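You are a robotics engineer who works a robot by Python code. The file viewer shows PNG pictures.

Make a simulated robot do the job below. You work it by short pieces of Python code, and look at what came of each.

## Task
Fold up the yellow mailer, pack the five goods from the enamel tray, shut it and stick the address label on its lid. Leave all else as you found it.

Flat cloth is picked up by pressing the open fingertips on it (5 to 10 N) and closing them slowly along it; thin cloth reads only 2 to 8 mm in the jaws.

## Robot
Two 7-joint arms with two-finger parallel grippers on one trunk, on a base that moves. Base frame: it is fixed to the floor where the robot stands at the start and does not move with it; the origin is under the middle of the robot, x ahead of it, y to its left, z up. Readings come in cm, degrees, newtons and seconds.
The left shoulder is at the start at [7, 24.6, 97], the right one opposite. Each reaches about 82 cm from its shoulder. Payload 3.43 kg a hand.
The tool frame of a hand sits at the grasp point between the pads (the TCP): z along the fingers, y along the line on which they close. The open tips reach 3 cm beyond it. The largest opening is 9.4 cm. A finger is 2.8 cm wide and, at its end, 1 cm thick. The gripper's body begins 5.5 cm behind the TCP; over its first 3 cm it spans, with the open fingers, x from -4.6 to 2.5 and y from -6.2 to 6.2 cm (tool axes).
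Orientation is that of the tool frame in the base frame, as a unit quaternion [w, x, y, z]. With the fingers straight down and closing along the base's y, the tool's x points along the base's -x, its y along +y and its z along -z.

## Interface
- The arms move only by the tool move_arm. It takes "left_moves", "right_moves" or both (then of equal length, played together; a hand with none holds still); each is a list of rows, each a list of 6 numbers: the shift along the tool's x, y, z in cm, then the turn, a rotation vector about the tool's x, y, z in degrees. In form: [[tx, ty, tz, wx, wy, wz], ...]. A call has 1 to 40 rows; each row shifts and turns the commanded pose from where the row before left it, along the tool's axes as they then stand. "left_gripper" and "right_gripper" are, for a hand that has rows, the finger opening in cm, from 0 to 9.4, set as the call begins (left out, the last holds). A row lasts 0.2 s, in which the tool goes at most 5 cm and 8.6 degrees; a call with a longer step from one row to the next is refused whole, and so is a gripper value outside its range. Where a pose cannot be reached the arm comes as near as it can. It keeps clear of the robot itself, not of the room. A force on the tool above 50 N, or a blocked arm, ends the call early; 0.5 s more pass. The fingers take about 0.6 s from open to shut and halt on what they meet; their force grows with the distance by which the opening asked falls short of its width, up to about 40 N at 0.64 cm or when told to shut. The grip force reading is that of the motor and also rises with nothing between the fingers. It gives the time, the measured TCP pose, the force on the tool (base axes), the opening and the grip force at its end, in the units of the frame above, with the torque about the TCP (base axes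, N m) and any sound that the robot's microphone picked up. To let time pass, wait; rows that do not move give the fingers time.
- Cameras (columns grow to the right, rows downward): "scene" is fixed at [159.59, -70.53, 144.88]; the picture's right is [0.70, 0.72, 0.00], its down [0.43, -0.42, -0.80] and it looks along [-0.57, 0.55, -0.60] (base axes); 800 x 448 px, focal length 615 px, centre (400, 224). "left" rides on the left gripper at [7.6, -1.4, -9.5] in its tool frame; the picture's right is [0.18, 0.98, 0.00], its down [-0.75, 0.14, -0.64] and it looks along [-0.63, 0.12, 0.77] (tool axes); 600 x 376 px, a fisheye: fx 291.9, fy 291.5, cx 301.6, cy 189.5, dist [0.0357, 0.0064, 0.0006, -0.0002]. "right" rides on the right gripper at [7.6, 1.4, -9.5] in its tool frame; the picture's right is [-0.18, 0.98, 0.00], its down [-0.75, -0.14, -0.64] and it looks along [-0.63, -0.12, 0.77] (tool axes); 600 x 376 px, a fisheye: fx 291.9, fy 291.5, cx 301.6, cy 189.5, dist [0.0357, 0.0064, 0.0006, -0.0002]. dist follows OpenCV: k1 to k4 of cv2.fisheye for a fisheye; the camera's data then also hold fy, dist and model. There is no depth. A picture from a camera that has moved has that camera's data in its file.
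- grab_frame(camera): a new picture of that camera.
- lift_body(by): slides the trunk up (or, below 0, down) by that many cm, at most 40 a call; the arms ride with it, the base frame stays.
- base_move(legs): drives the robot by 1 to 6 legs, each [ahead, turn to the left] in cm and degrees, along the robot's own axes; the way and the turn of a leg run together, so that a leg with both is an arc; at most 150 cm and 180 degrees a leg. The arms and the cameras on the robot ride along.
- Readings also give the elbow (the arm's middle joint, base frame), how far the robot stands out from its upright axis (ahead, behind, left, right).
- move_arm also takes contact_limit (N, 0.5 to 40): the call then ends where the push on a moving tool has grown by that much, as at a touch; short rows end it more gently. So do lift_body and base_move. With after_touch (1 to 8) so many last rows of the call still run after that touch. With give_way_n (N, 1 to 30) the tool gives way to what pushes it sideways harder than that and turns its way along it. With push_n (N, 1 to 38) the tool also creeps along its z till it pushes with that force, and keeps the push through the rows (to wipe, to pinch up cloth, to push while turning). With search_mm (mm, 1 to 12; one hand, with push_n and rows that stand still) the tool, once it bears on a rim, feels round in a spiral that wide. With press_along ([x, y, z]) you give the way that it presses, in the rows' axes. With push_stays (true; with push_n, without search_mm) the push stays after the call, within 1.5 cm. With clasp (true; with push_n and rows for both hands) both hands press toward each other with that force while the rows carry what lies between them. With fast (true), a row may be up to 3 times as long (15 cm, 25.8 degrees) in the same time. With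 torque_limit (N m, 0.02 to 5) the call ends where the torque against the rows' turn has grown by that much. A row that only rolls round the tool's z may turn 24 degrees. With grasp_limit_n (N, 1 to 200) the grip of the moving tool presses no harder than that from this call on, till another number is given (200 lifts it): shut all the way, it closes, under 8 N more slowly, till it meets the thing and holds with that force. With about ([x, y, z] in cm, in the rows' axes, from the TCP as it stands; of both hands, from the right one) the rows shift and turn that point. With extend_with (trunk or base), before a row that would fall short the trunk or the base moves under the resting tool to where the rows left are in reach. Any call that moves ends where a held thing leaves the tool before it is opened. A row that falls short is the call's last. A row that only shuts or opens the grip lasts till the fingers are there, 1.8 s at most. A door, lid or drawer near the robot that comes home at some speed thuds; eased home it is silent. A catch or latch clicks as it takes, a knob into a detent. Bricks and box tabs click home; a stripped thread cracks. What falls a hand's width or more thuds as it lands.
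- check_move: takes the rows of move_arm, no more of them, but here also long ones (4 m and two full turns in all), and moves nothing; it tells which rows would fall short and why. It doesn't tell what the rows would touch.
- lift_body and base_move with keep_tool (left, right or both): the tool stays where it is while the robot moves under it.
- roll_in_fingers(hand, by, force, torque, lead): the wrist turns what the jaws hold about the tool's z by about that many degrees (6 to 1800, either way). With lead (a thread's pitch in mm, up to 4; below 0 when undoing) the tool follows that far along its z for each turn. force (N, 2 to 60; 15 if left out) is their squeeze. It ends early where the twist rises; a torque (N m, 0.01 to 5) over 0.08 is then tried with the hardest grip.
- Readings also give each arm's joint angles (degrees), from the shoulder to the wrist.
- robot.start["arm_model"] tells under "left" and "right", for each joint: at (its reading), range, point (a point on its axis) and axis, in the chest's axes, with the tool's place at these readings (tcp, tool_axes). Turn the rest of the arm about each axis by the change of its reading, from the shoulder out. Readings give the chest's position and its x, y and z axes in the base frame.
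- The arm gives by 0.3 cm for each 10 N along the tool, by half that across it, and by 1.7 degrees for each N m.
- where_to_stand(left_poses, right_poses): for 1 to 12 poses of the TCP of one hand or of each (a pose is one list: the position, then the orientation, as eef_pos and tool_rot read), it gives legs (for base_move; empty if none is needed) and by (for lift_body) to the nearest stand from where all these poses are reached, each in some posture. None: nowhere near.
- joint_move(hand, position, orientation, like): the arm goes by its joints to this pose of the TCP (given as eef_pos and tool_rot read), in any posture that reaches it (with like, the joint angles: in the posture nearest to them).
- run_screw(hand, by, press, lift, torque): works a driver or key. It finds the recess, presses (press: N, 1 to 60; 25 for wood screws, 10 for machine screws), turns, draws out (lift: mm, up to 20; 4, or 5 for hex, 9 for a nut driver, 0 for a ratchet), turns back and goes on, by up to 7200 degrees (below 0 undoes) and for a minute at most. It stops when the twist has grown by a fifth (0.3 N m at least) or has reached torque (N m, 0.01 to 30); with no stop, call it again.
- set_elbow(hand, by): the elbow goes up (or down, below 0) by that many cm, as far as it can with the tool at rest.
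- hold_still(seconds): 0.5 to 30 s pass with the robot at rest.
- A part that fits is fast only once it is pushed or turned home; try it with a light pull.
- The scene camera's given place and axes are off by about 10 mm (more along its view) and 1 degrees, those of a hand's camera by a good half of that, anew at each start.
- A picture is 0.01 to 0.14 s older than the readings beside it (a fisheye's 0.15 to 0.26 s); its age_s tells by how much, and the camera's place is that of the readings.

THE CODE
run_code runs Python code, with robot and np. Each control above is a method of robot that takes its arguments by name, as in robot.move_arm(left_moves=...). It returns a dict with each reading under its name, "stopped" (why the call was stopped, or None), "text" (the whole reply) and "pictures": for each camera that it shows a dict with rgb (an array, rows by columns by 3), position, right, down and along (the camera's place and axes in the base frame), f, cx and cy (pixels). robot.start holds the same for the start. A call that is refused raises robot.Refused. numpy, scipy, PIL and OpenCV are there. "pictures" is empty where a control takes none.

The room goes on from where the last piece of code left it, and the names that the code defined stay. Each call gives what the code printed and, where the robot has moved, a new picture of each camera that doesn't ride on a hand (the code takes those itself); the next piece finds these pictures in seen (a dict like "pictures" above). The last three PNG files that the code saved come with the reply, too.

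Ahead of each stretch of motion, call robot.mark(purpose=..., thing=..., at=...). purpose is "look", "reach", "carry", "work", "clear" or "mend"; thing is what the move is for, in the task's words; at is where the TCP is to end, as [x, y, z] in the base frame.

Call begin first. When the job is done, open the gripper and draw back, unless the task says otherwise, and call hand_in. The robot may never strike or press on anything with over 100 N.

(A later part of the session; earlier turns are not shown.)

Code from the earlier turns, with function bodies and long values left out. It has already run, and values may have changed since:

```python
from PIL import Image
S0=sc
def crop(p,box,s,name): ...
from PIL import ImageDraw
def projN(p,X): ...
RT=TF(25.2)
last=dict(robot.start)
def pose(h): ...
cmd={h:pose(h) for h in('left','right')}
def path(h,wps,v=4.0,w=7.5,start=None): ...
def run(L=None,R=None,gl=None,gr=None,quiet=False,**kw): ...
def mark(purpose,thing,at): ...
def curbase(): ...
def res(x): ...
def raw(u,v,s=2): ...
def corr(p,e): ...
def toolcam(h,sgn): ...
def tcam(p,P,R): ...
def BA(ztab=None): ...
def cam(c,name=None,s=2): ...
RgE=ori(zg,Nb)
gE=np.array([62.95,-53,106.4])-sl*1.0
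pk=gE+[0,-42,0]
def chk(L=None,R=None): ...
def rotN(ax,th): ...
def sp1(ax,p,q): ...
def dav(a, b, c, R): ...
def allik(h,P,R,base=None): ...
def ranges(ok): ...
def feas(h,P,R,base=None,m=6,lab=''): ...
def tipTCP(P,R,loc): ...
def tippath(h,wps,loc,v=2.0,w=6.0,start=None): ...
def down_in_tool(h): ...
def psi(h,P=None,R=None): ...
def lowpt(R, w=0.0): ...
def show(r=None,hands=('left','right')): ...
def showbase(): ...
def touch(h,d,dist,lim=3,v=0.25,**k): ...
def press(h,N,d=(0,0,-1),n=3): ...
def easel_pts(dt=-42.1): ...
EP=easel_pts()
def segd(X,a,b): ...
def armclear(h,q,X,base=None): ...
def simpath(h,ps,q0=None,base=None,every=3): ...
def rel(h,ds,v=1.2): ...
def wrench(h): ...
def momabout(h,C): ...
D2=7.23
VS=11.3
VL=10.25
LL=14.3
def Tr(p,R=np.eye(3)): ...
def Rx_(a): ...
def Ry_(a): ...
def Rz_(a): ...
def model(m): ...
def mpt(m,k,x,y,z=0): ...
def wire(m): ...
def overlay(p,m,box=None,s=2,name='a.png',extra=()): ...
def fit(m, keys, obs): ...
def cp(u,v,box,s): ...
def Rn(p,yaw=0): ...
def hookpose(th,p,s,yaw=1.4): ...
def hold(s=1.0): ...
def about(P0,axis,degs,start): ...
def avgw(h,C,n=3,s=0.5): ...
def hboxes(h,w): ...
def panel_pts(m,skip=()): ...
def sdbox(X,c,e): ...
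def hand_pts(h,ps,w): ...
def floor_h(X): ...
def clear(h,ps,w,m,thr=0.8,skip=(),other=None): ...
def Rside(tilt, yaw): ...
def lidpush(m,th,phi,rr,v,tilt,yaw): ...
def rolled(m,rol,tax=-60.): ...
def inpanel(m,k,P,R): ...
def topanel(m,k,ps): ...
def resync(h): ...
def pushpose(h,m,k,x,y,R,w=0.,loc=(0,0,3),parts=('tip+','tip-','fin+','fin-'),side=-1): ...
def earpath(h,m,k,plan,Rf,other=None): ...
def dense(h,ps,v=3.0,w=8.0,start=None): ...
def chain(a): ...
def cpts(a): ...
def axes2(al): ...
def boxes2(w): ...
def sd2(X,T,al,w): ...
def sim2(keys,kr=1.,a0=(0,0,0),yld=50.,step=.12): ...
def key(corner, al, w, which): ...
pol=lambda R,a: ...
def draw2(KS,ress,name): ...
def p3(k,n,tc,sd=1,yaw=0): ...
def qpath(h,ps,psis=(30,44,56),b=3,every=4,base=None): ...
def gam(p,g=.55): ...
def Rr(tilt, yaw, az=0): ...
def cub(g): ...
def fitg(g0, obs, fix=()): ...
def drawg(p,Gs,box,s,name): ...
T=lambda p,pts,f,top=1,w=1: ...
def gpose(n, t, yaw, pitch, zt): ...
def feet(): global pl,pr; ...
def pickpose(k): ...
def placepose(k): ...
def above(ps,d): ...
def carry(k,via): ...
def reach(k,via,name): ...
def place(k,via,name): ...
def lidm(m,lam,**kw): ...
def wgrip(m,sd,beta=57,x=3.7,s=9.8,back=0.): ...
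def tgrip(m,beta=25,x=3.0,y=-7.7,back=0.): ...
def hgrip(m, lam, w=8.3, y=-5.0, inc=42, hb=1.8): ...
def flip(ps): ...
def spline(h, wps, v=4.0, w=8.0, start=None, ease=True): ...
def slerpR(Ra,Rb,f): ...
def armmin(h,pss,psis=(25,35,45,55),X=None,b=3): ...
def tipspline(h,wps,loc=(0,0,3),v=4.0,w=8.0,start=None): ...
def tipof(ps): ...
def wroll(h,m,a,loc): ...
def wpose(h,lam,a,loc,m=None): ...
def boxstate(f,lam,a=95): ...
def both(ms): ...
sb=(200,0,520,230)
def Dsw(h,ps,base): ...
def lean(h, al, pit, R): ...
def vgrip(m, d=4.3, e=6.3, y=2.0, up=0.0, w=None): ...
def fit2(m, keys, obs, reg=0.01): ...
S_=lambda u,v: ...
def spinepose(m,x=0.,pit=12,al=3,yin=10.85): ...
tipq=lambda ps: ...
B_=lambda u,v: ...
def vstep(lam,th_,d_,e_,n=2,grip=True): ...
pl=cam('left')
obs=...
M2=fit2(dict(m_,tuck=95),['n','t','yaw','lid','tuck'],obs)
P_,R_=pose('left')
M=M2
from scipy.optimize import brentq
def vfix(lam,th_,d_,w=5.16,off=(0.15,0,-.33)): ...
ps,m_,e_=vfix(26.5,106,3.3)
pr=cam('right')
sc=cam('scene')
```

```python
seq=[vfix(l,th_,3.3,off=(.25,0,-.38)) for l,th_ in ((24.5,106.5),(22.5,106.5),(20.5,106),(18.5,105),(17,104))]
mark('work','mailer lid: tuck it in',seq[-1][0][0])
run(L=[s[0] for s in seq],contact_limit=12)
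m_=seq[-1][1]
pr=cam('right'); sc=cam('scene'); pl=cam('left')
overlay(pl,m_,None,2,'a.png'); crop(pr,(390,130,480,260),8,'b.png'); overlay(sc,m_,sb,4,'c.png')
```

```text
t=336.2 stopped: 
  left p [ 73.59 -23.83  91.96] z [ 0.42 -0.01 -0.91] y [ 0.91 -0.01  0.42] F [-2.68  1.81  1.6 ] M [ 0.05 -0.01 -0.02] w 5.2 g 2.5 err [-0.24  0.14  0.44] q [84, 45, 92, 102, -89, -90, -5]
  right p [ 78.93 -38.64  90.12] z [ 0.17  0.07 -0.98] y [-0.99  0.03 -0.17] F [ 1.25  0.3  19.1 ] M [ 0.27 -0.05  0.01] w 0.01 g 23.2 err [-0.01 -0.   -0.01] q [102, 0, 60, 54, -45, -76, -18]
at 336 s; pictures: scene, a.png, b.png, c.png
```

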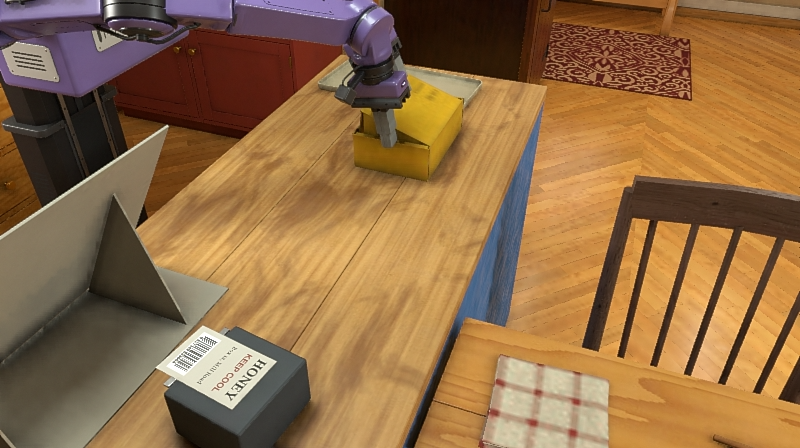

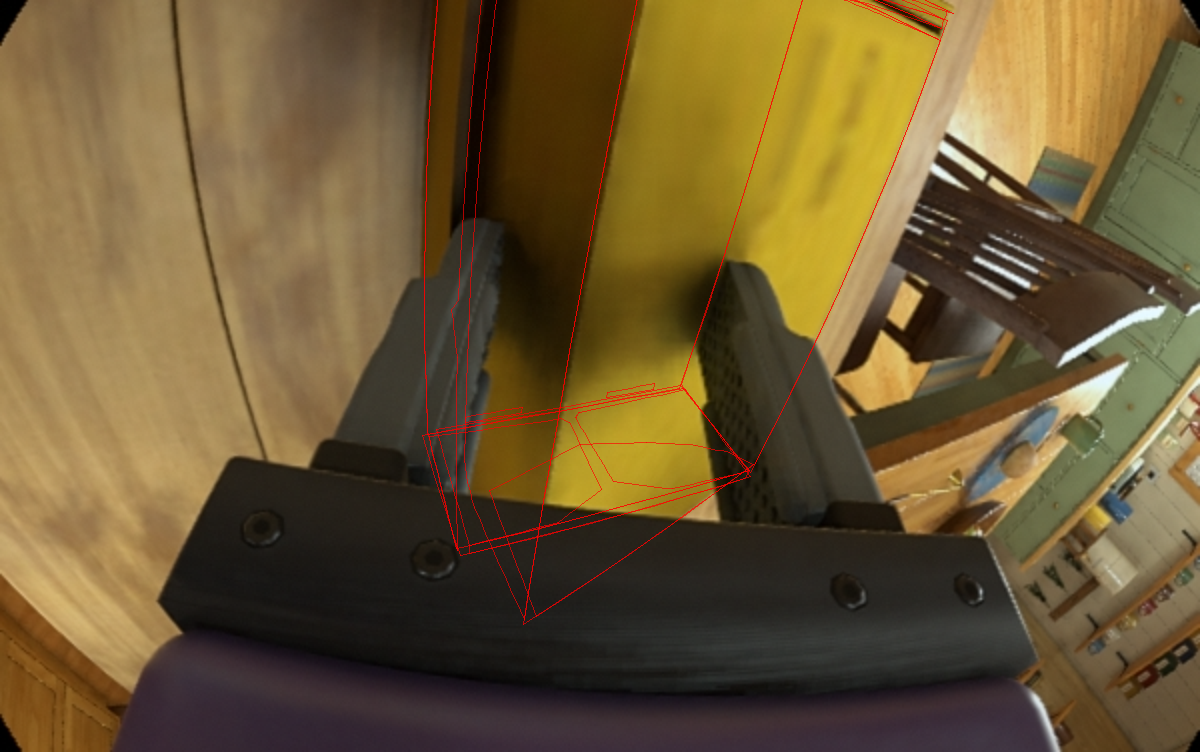

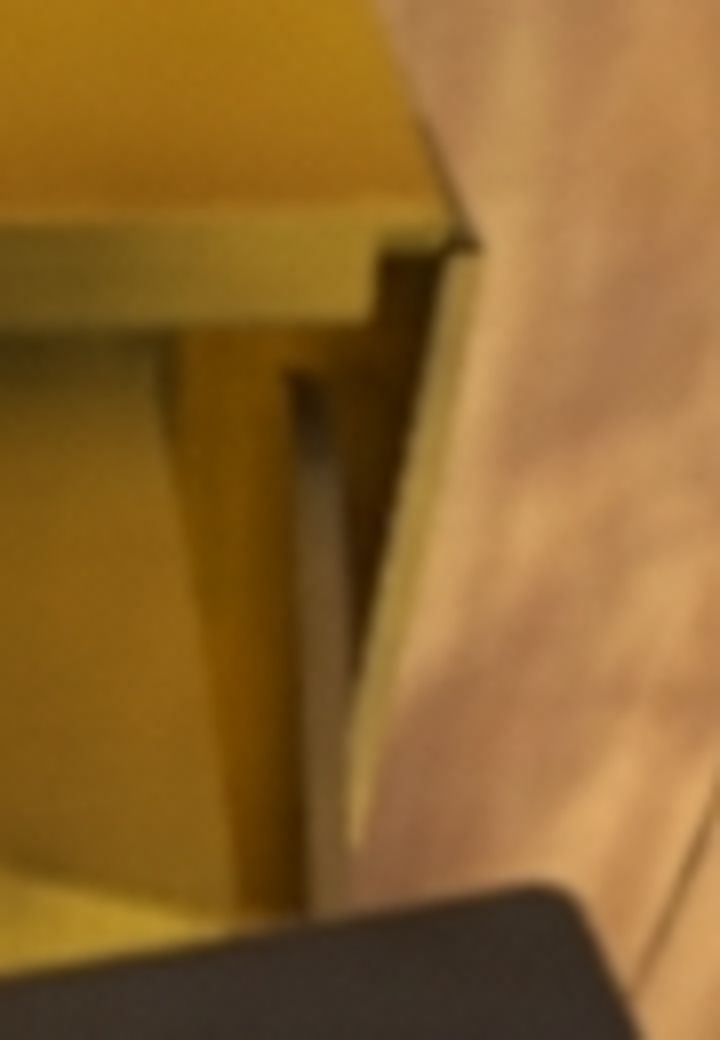

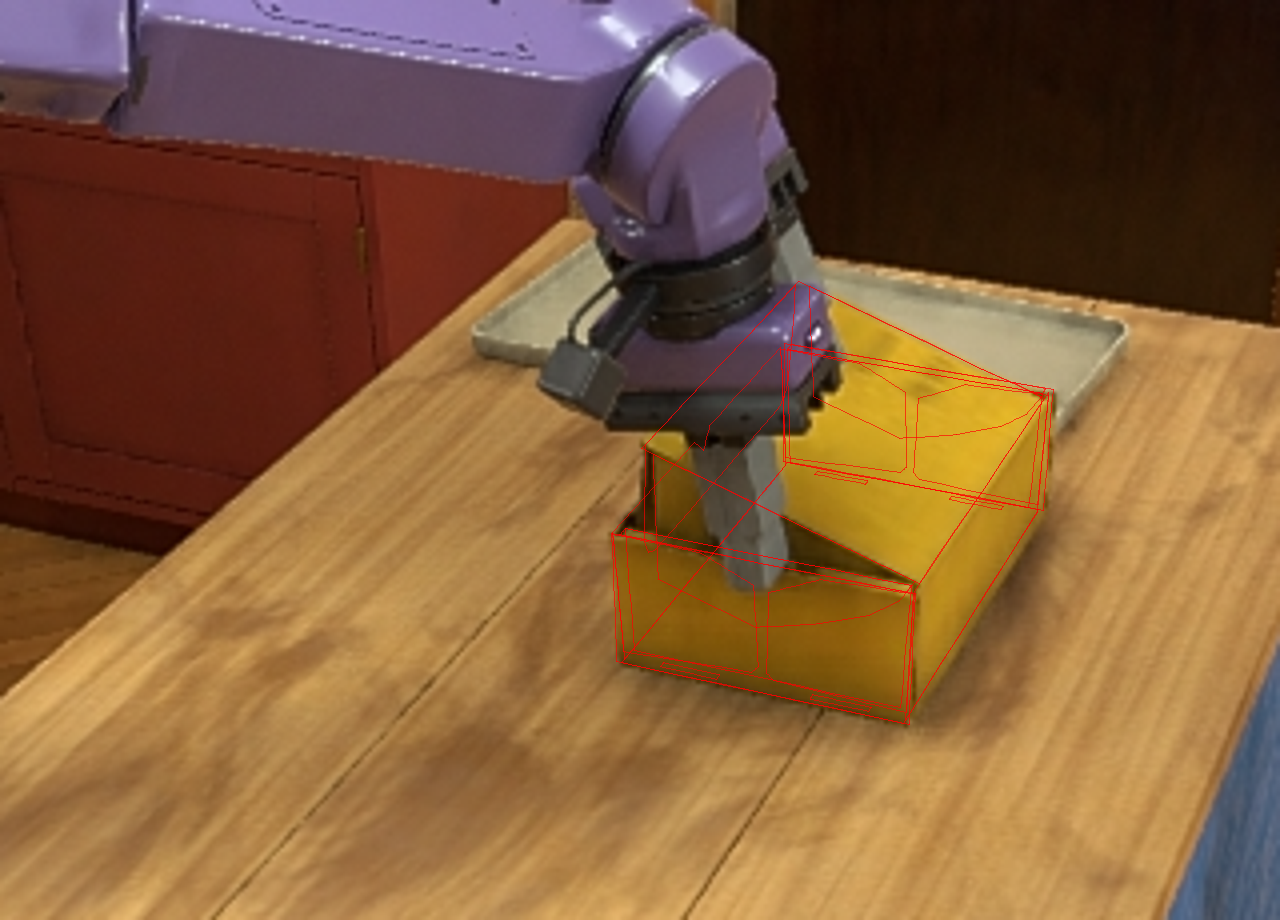

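```python
M=m_
locr=np.array([0,5.2/2,3.])
Tp=cmd['left'][0]+cmd['left'][1]@locr; print(Tp,topanel(M,'lid',(pose('left')[0]+pose('left')[1]@locr,np.eye(3)))[0])
wps=[]
for lam,pit,s_ in ((15,19,9.85),(12,12,9.9),(9,6,9.95),(6,2,10),(3,0,10),(0.5,0,10)):
    wps.append((mpt(lidm(M,lam),'lid',s_,2.3,-.2)+[.15,0,-.33],Rz_(M['yaw'])@Rn(pit)@Rz_(180)))
Lp_=[(p_-R_@locr,R_) for p_,R_ in wps]
for (lam,th_),ps in zip(((15,100),(12,98),(9,96),(6,93),(3,90),(.5,88)),Lp_): print(ps[0],clear('left',(ps[0]+[-.15,0,.33],ps[1]),5.2,lidm(M,lam,tuck=th_),other=('right',pose('right'),0)))
mark('work','mailer lid: press it home',Lp_[-1][0])
run(L=dense('left',Lp_,v=1.2),contact_limit=14)
M=lidm(M,0.5,tuck=88)
pr=cam('right'); sc=cam('scene'); pl=cam('left')
overlay(pl,M,None,2,'a.png'); overlay(pr,M,None,2,'b.png'); overlay(sc,M,sb,4,'c.png')
```

```text
[ 77.45 -24.02  89.9 ] [ 9.85  2.45 -0.27]
[ 73.8  -23.97  91.6 ] tip+|lid:0.1 tip-|tuck:0.2
[ 73.89 -23.97  91.52] tip+|lid:0.0 tip-|tuck:0.4
[ 74.   -23.97  91.33] tip+|lid:0.0 tip-|tuck:0.6
[ 74.07 -23.97  91.02] tip+|lid:0.0 tip-|tuck:0.7
[ 74.12 -23.97  90.59] tip+|lid:-0.0 tip-|tuck:0.7 tip-|F:0.7
[ 74.1  -23.97  90.16] tip+|lid:0.0 tip-|F:0.3
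t=337.3 stopped: stopped in row 4 (left hand): the held thing left the tool; the comman
  left p [ 73.6  -23.94  91.95] z [ 0.28 -0.01 -0.96] y [ 0.96 -0.01  0.28] F [ 1.26 -0.37  1.7 ] M [-0.03  0.04  0.  ] w 5.14 g 0.1 err [0. 0. 0.] q [86, 41, 91, 95, -77, -94, -8]
  right p [ 78.93 -38.63  90.13] z [ 0.17  0.07 -0.98] y [-0.99  0.03 -0.17] F [ 2.02 -0.18 14.6 ] M [ 0.18 -0.07  0.  ] w 0.01 g 22.8 err [-0.01  0.    0.  ] q [102, 0, 60, 54, -45, -76, -18]
at 337 s; pictures: scene, a.png, b.png, c.png
```

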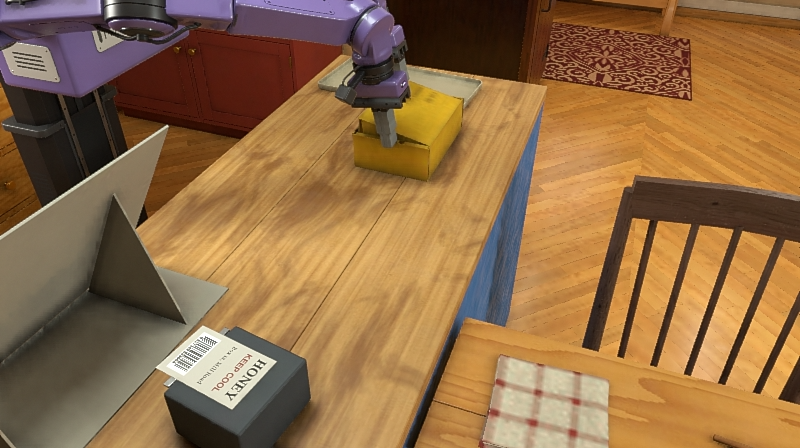

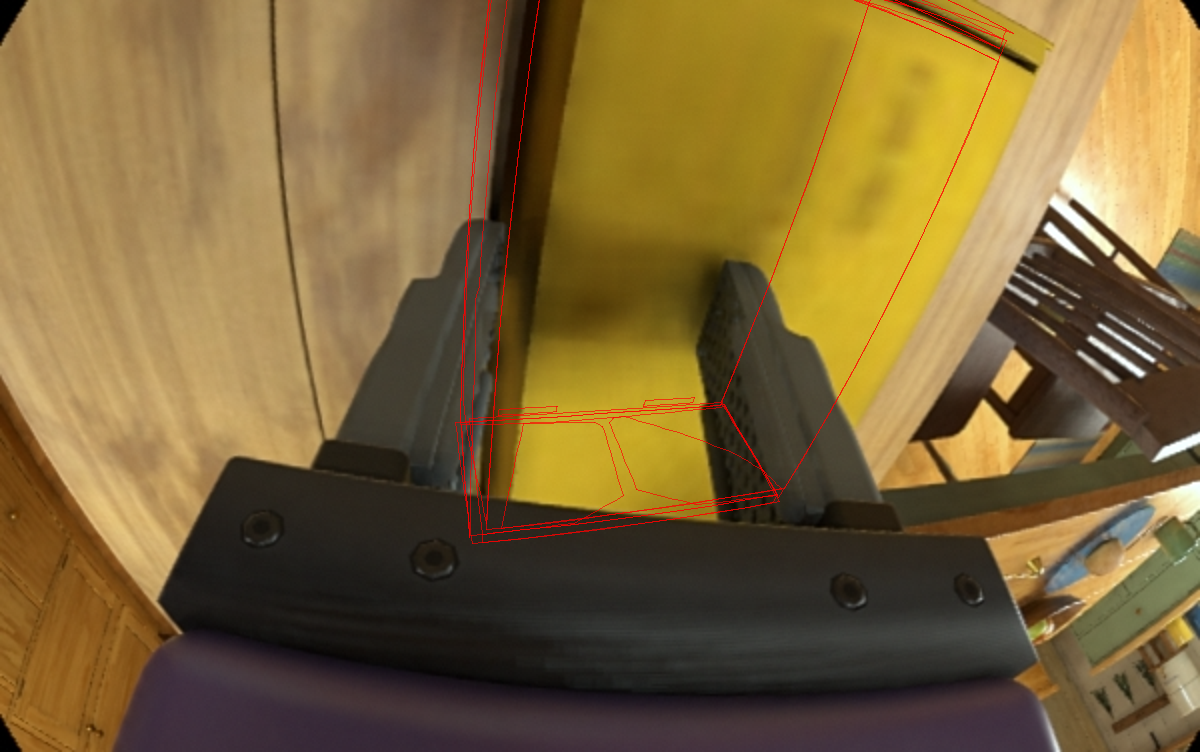

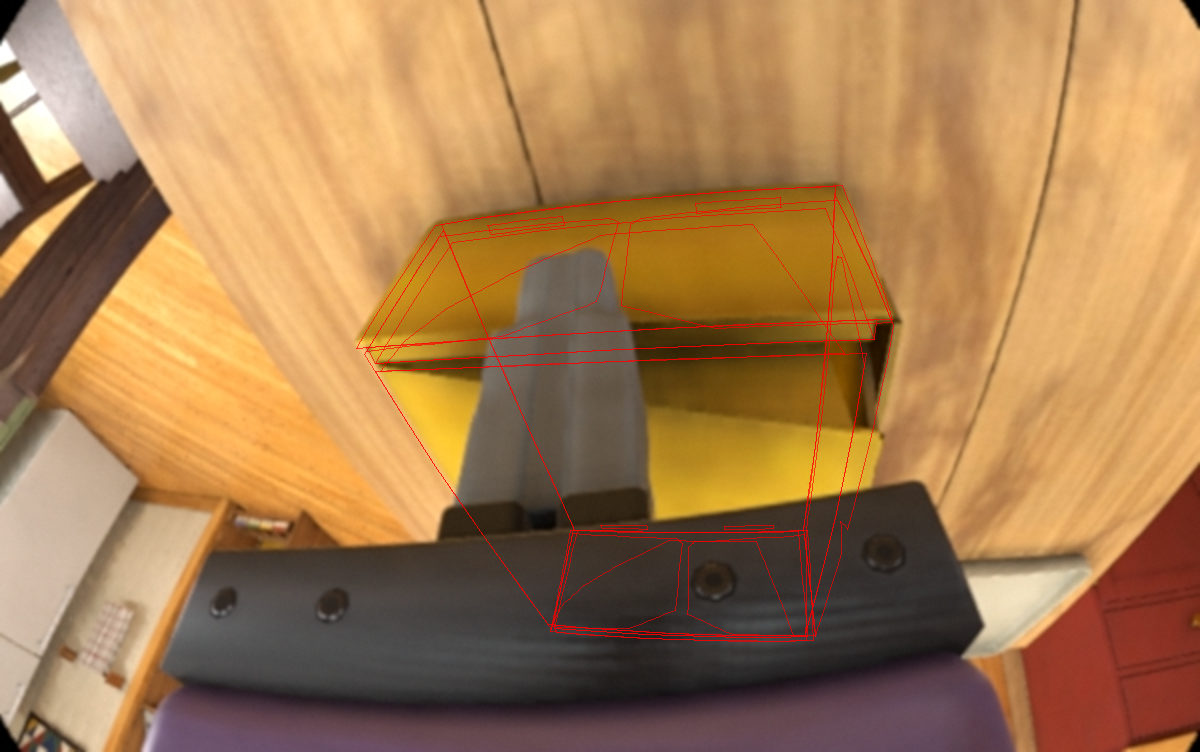

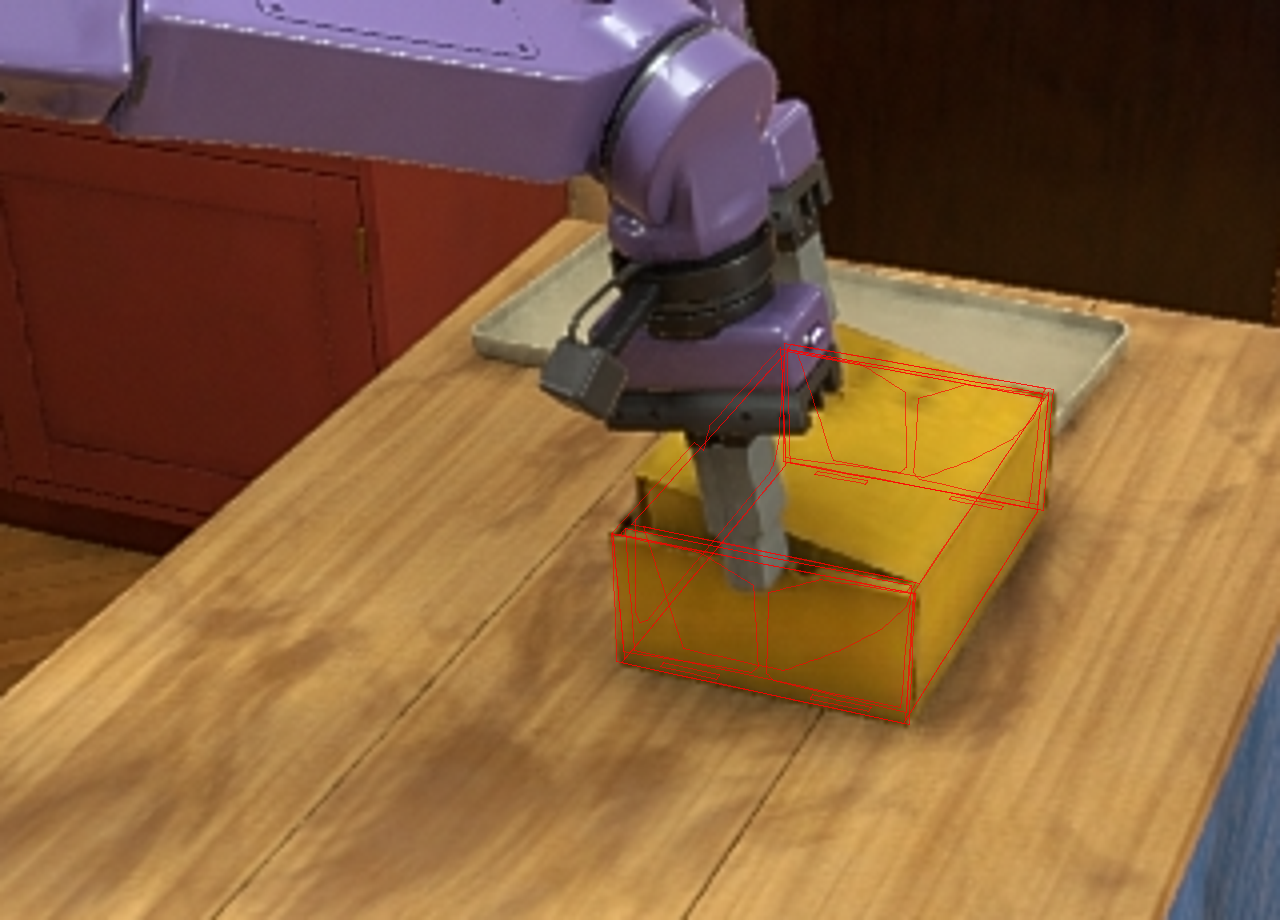

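```python
run(L=dense('left',Lp_[2:],v=1.2),contact_limit=14)
pr=cam('right'); sc=cam('scene'); pl=cam('left')
overlay(pl,M,None,2,'a.png'); overlay(pr,M,None,2,'b.png'); overlay(sc,M,sb,4,'c.png')
```

```text
t=338.8 stopped: 
  left p [ 74.26 -23.96  90.14] z [ 0.01  0.   -1.  ] y [ 1.   -0.01  0.01] F [ 1.29 -1.49  3.  ] M [-0.06 -0.16  0.01] w 5.15 g 0.6 err [ 0.15  0.02 -0.02] q [86, 32, 90, 78, -60, -105, -13]
  right p [ 78.94 -38.65  90.12] z [ 0.17  0.07 -0.98] y [-0.99  0.03 -0.17] F [ 0.14 -0.4  17.4 ] M [ 0.27 -0.01  0.03] w 0.01 g 22.7 err [-0.   -0.01 -0.01] q [101, 0, 60, 54, -46, -75, -18]
at 339 s; pictures: scene, a.png, b.png, c.png
```

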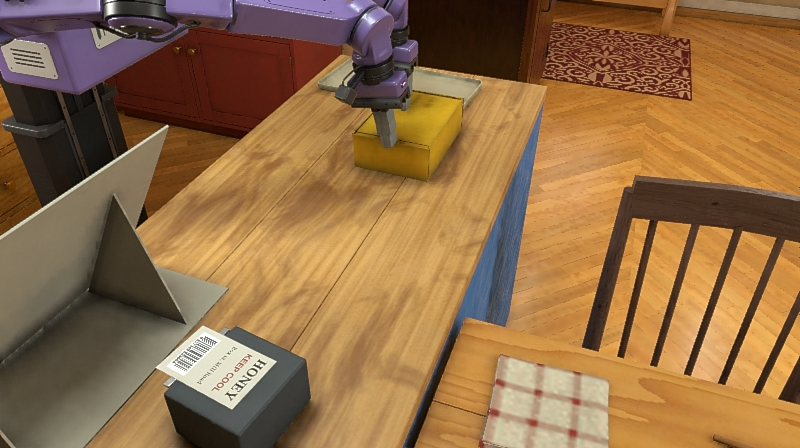

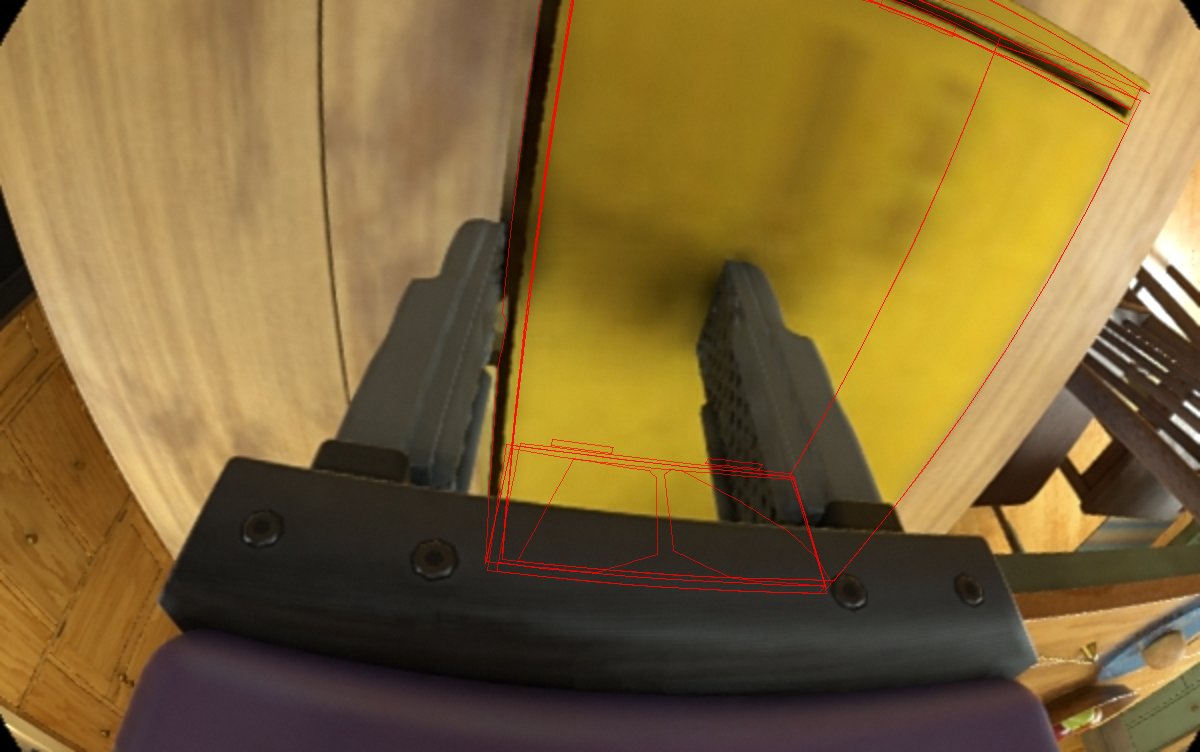

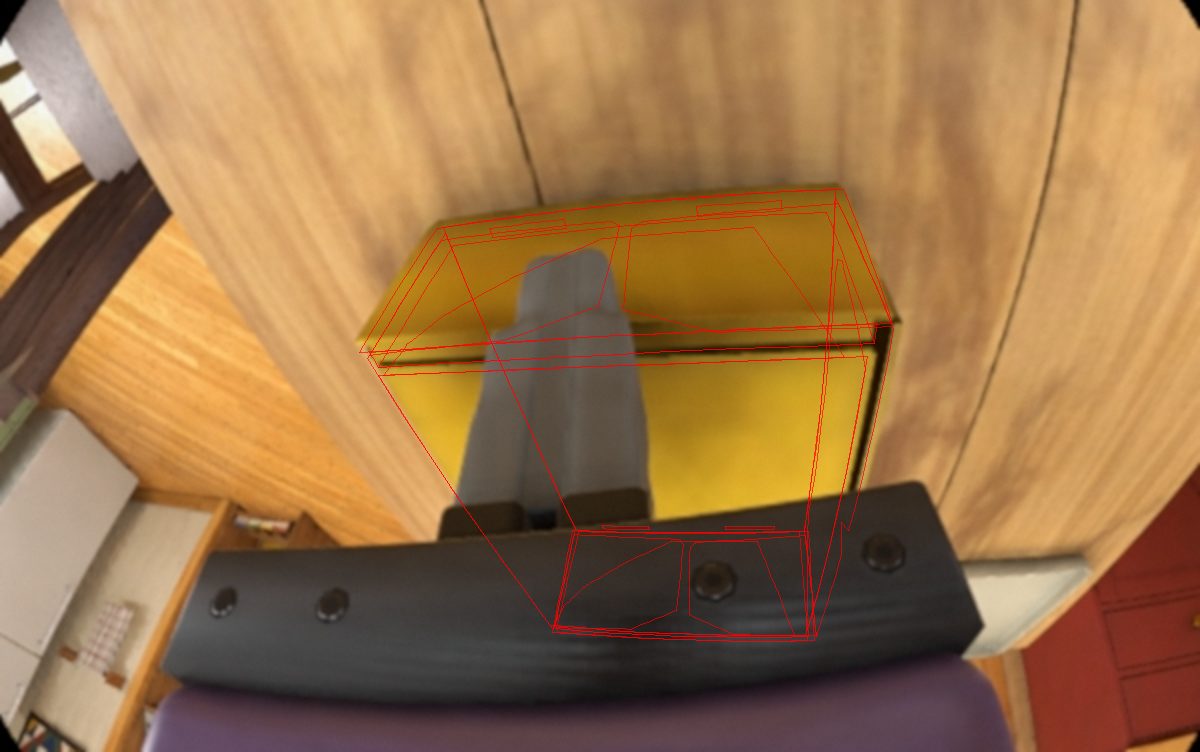

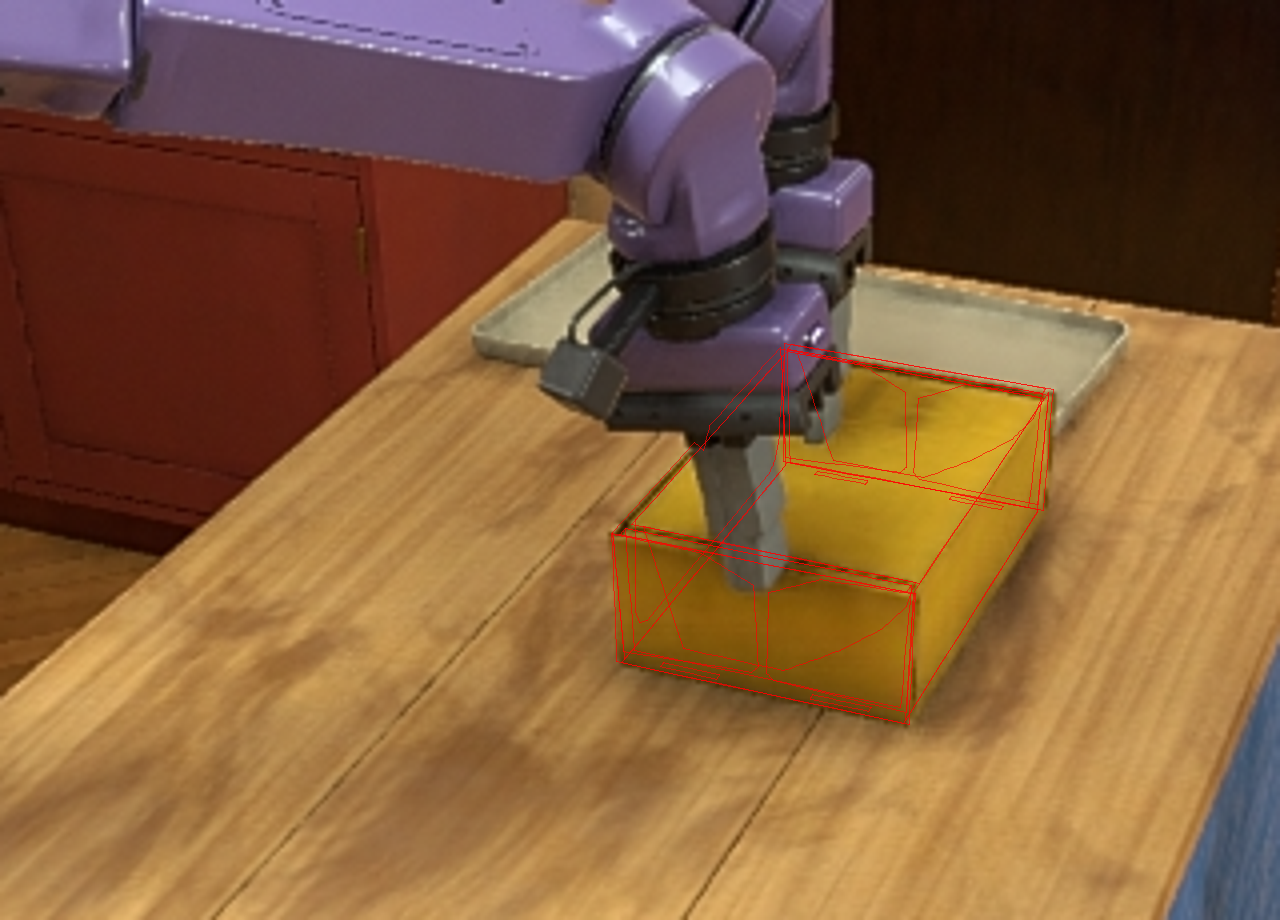

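```python
print(gE,pk,'\n',RgE); print(EP.min(0),EP.max(0))
b0=curbase()
for P in (pk+[0,7,3],pk,pk+[0,21,1],gE):
    feas('right',P,RgE,lab=str(P))
im=Image.fromarray(sc['rgb']).crop((0,100,340,448)).resize((1360,1392),Image.BICUBIC); d=ImageDraw.Draw(im)
u,v=projN(sc,EP@RT.T)
for a,b in zip(u,v): d.ellipse([(a+.5)*4-1,(b+.5-100)*4-1,(a+.5)*4+1,(b+.5-100)*4+1],fill=(255,0,0))
im.save('a.png')
Image.fromarray(S0['rgb']).resize((1600,896),Image.BICUBIC).save('b.png')
```

```text
[ 62.45 -52.99 105.53] [ 62.45 -94.99 105.53] 
 [[ 0.04 -0.87 -0.5 ]
 [-0.99  0.02 -0.13]
 [ 0.12  0.5  -0.86]]
[  47.66 -118.1    80.2 ] [ 63.75 -76.2  106.4 ]
[ 62.45 -87.99 108.53]  | b2 psi -40..60 q[142, 7, -28, 74, 134, 114, 26] | b3 psi -104..60 q[142, 7, -28, 74, 29, -114, -79]
[ 62.45 -94.99 105.53]  | b2 psi -40..64 q[136, 17, -28, 65, 130, 112, 24] | b3 psi -112..64 q[134, 13, -34, 65, 29, -111, -88]
[ 62.45 -73.99 106.53]  | b0 psi 60..68 q[-48, 133, -133, 86, 65, 149, 58] | b1 psi 60..68 q[-48, 133, -133, 86, 6, -149, 0] | b2 psi -28..68 q[141, 38, 29, 86, 86, 133, 63] | b3 psi -28..68 q[141, 38, 29, 86, 5, -133, -19]
[ 62.45 -52.99 105.53]  | b2 psi -8..80 q[130, 17, 47, 81, 105, 125, 88] | b3 psi -8..80 q[130, 17, 47, 81, 13, -125, -4]
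at 339 s; pictures: a.png, b.png
```

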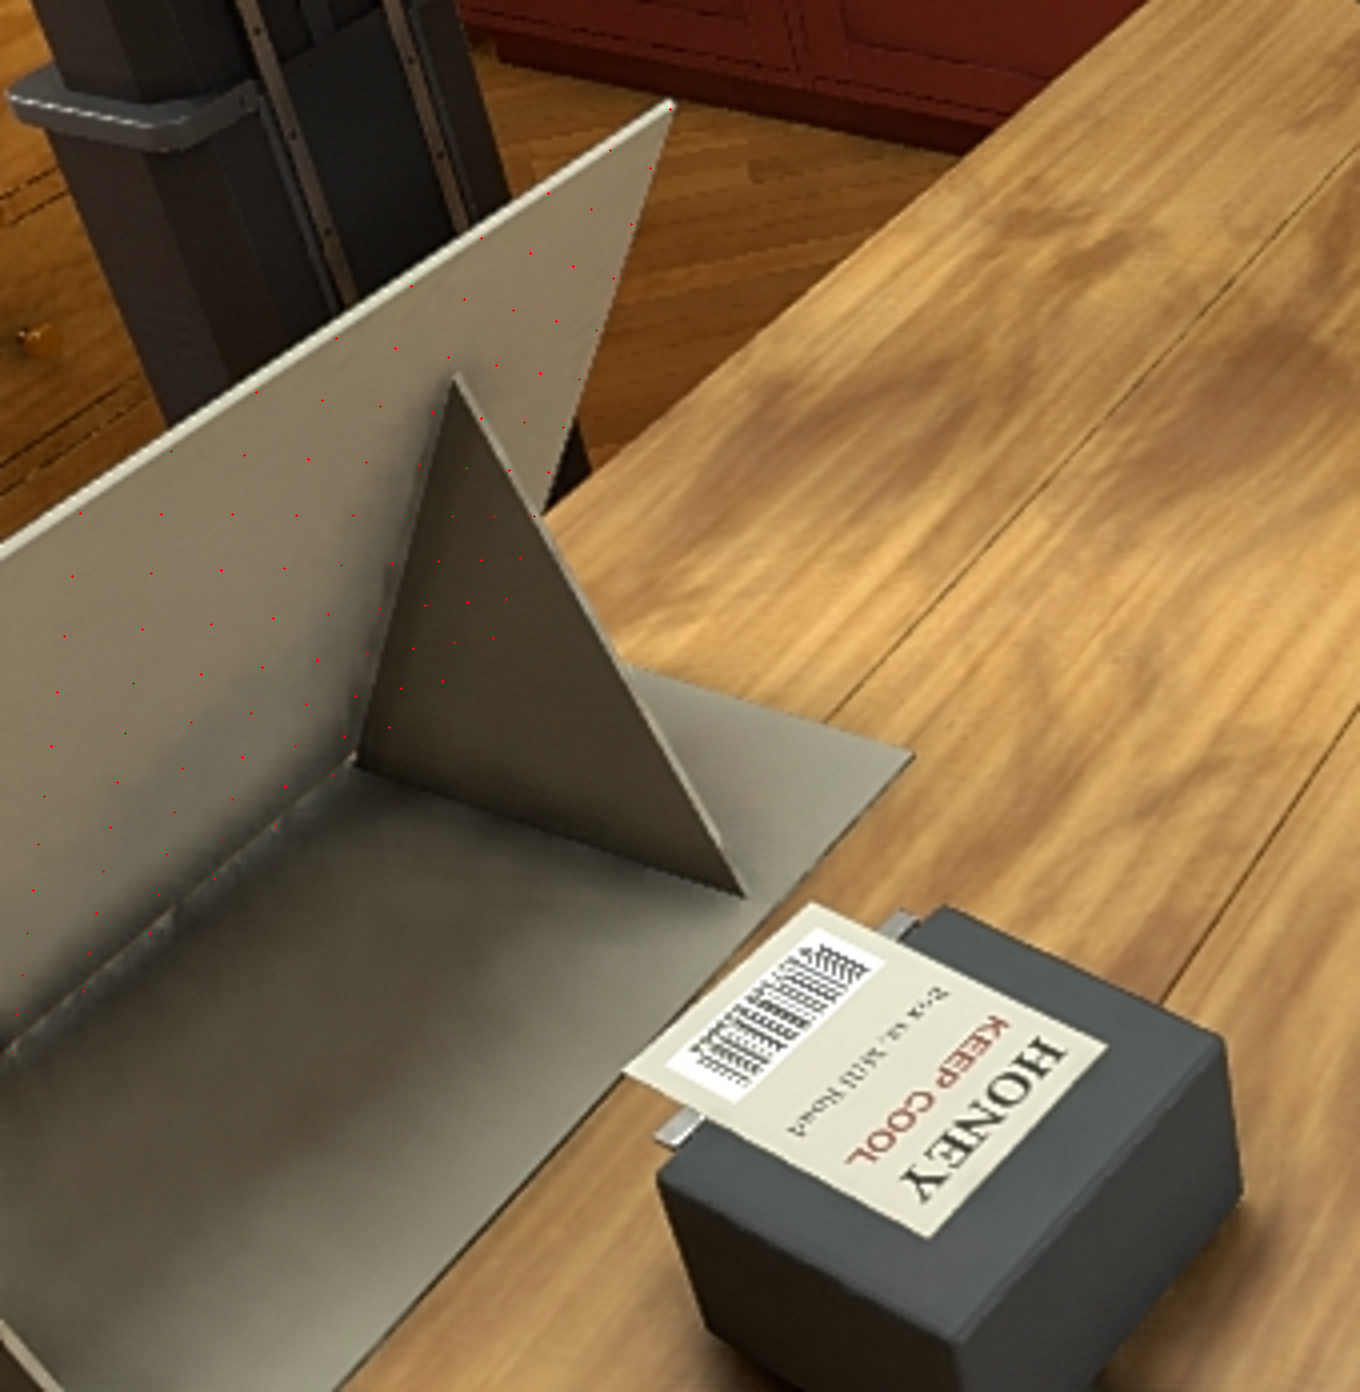

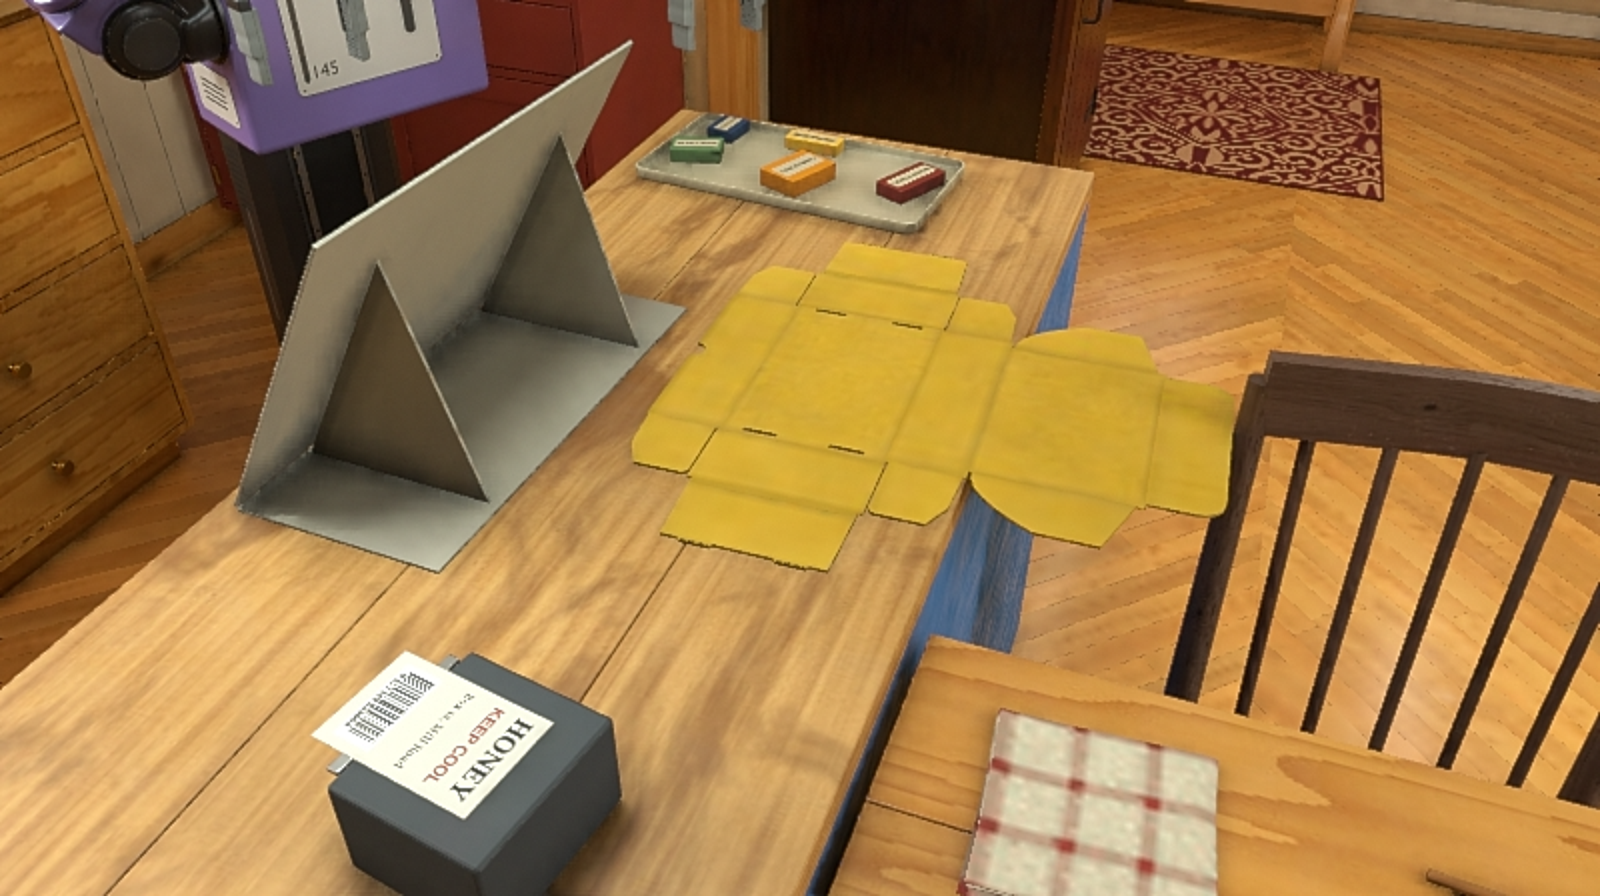

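```python
gP=(np.array([62.62,-95.15,105.7]),RgE); preP=(gP[0]-RgE[:,2]*4.6,RgE)
Rc=cmd['right'][1]; Tc=tipof(cmd['right'])
RE=tipspline('right',[(Tc+[0,-.4,1.5],Rc,1.0),(Tc+[-1.5,-5,7],Rc),([71,-60,104],slerpR(Rc,RgE,.5)),([65,-76,108.6],RgE),([64,-89,108.3],RgE),(tipof(preP),RgE,2.5)],v=4.4)
Lup=path('left',[(cmd['left'][0]+[0,0,1.2],None,.6),(cmd['left'][0]+[3,2,8],None,2.5)])
print(len(RE),[clear('right',ps,4.5,M,other=('left',Lup[-1],5.2)) for ps in RE]); c2=chk(R=RE+[gP]); print(c2,armmin('right',RE[::2]+[gP],psis=(10,30,50)))
assert 'every row' in c2
mark('reach','instruction easel (to put it back)',gP[0])
run(L=Lup+[Lup[-1]]*(len(RE)-len(Lup)),R=RE,gr=4.5)
pr=cam('right'); sc=cam('scene'); pl=cam('left')
EO=[('x',EP[[0,15,-1,-16]])]
overlay(pl,M,None,2,'a.png'); overlay(pr,M,None,2,'b.png',extra=EO); overlay(sc,M,(0,0,520,300),3,'c.png',extra=EO)
```

```text
18 ['tip+|pR:-0.0 tip+|sR:0.0 tip+|iR:0.2 tip+|wR:0.4 tip+|eFR:0.4 tip+|lid:0.5', '', '', '', '', '', '', '', '', '', '', '', '', '', '', 'tip-|easel:2.4', 'tip-|easel:2.2', 'tip-|easel:2.1']
every row is in reach [np.float64(3.3), np.float64(3.3), np.float64(3.3)]
t=343.1 stopped: 
  left p [ 77.31 -21.88  97.88] z [ 0.    0.01 -1.  ] y [ 1.   -0.01  0.  ] F [ 0.29  0.86 -0.3 ] M [ 0.01 -0.03  0.01] w 5.13 g 0.0 err [ 0.21  0.09 -0.28] q [93, 29, 92, 68, -51, -116, -15]
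  right p [ 65.18 -94.3  109.25] z [-0.51 -0.13 -0.85] y [-0.86  0.03  0.51] F [ 0.36 -0.17 -0.5 ] M [ 0.01 -0.   -0.04] w 4.51 g 0.1 err [ 0.27  0.28 -0.39] q [135, 40, 16, 53, 5, -146, -45]
at 343 s; pictures: scene, a.png, b.png, c.png
```

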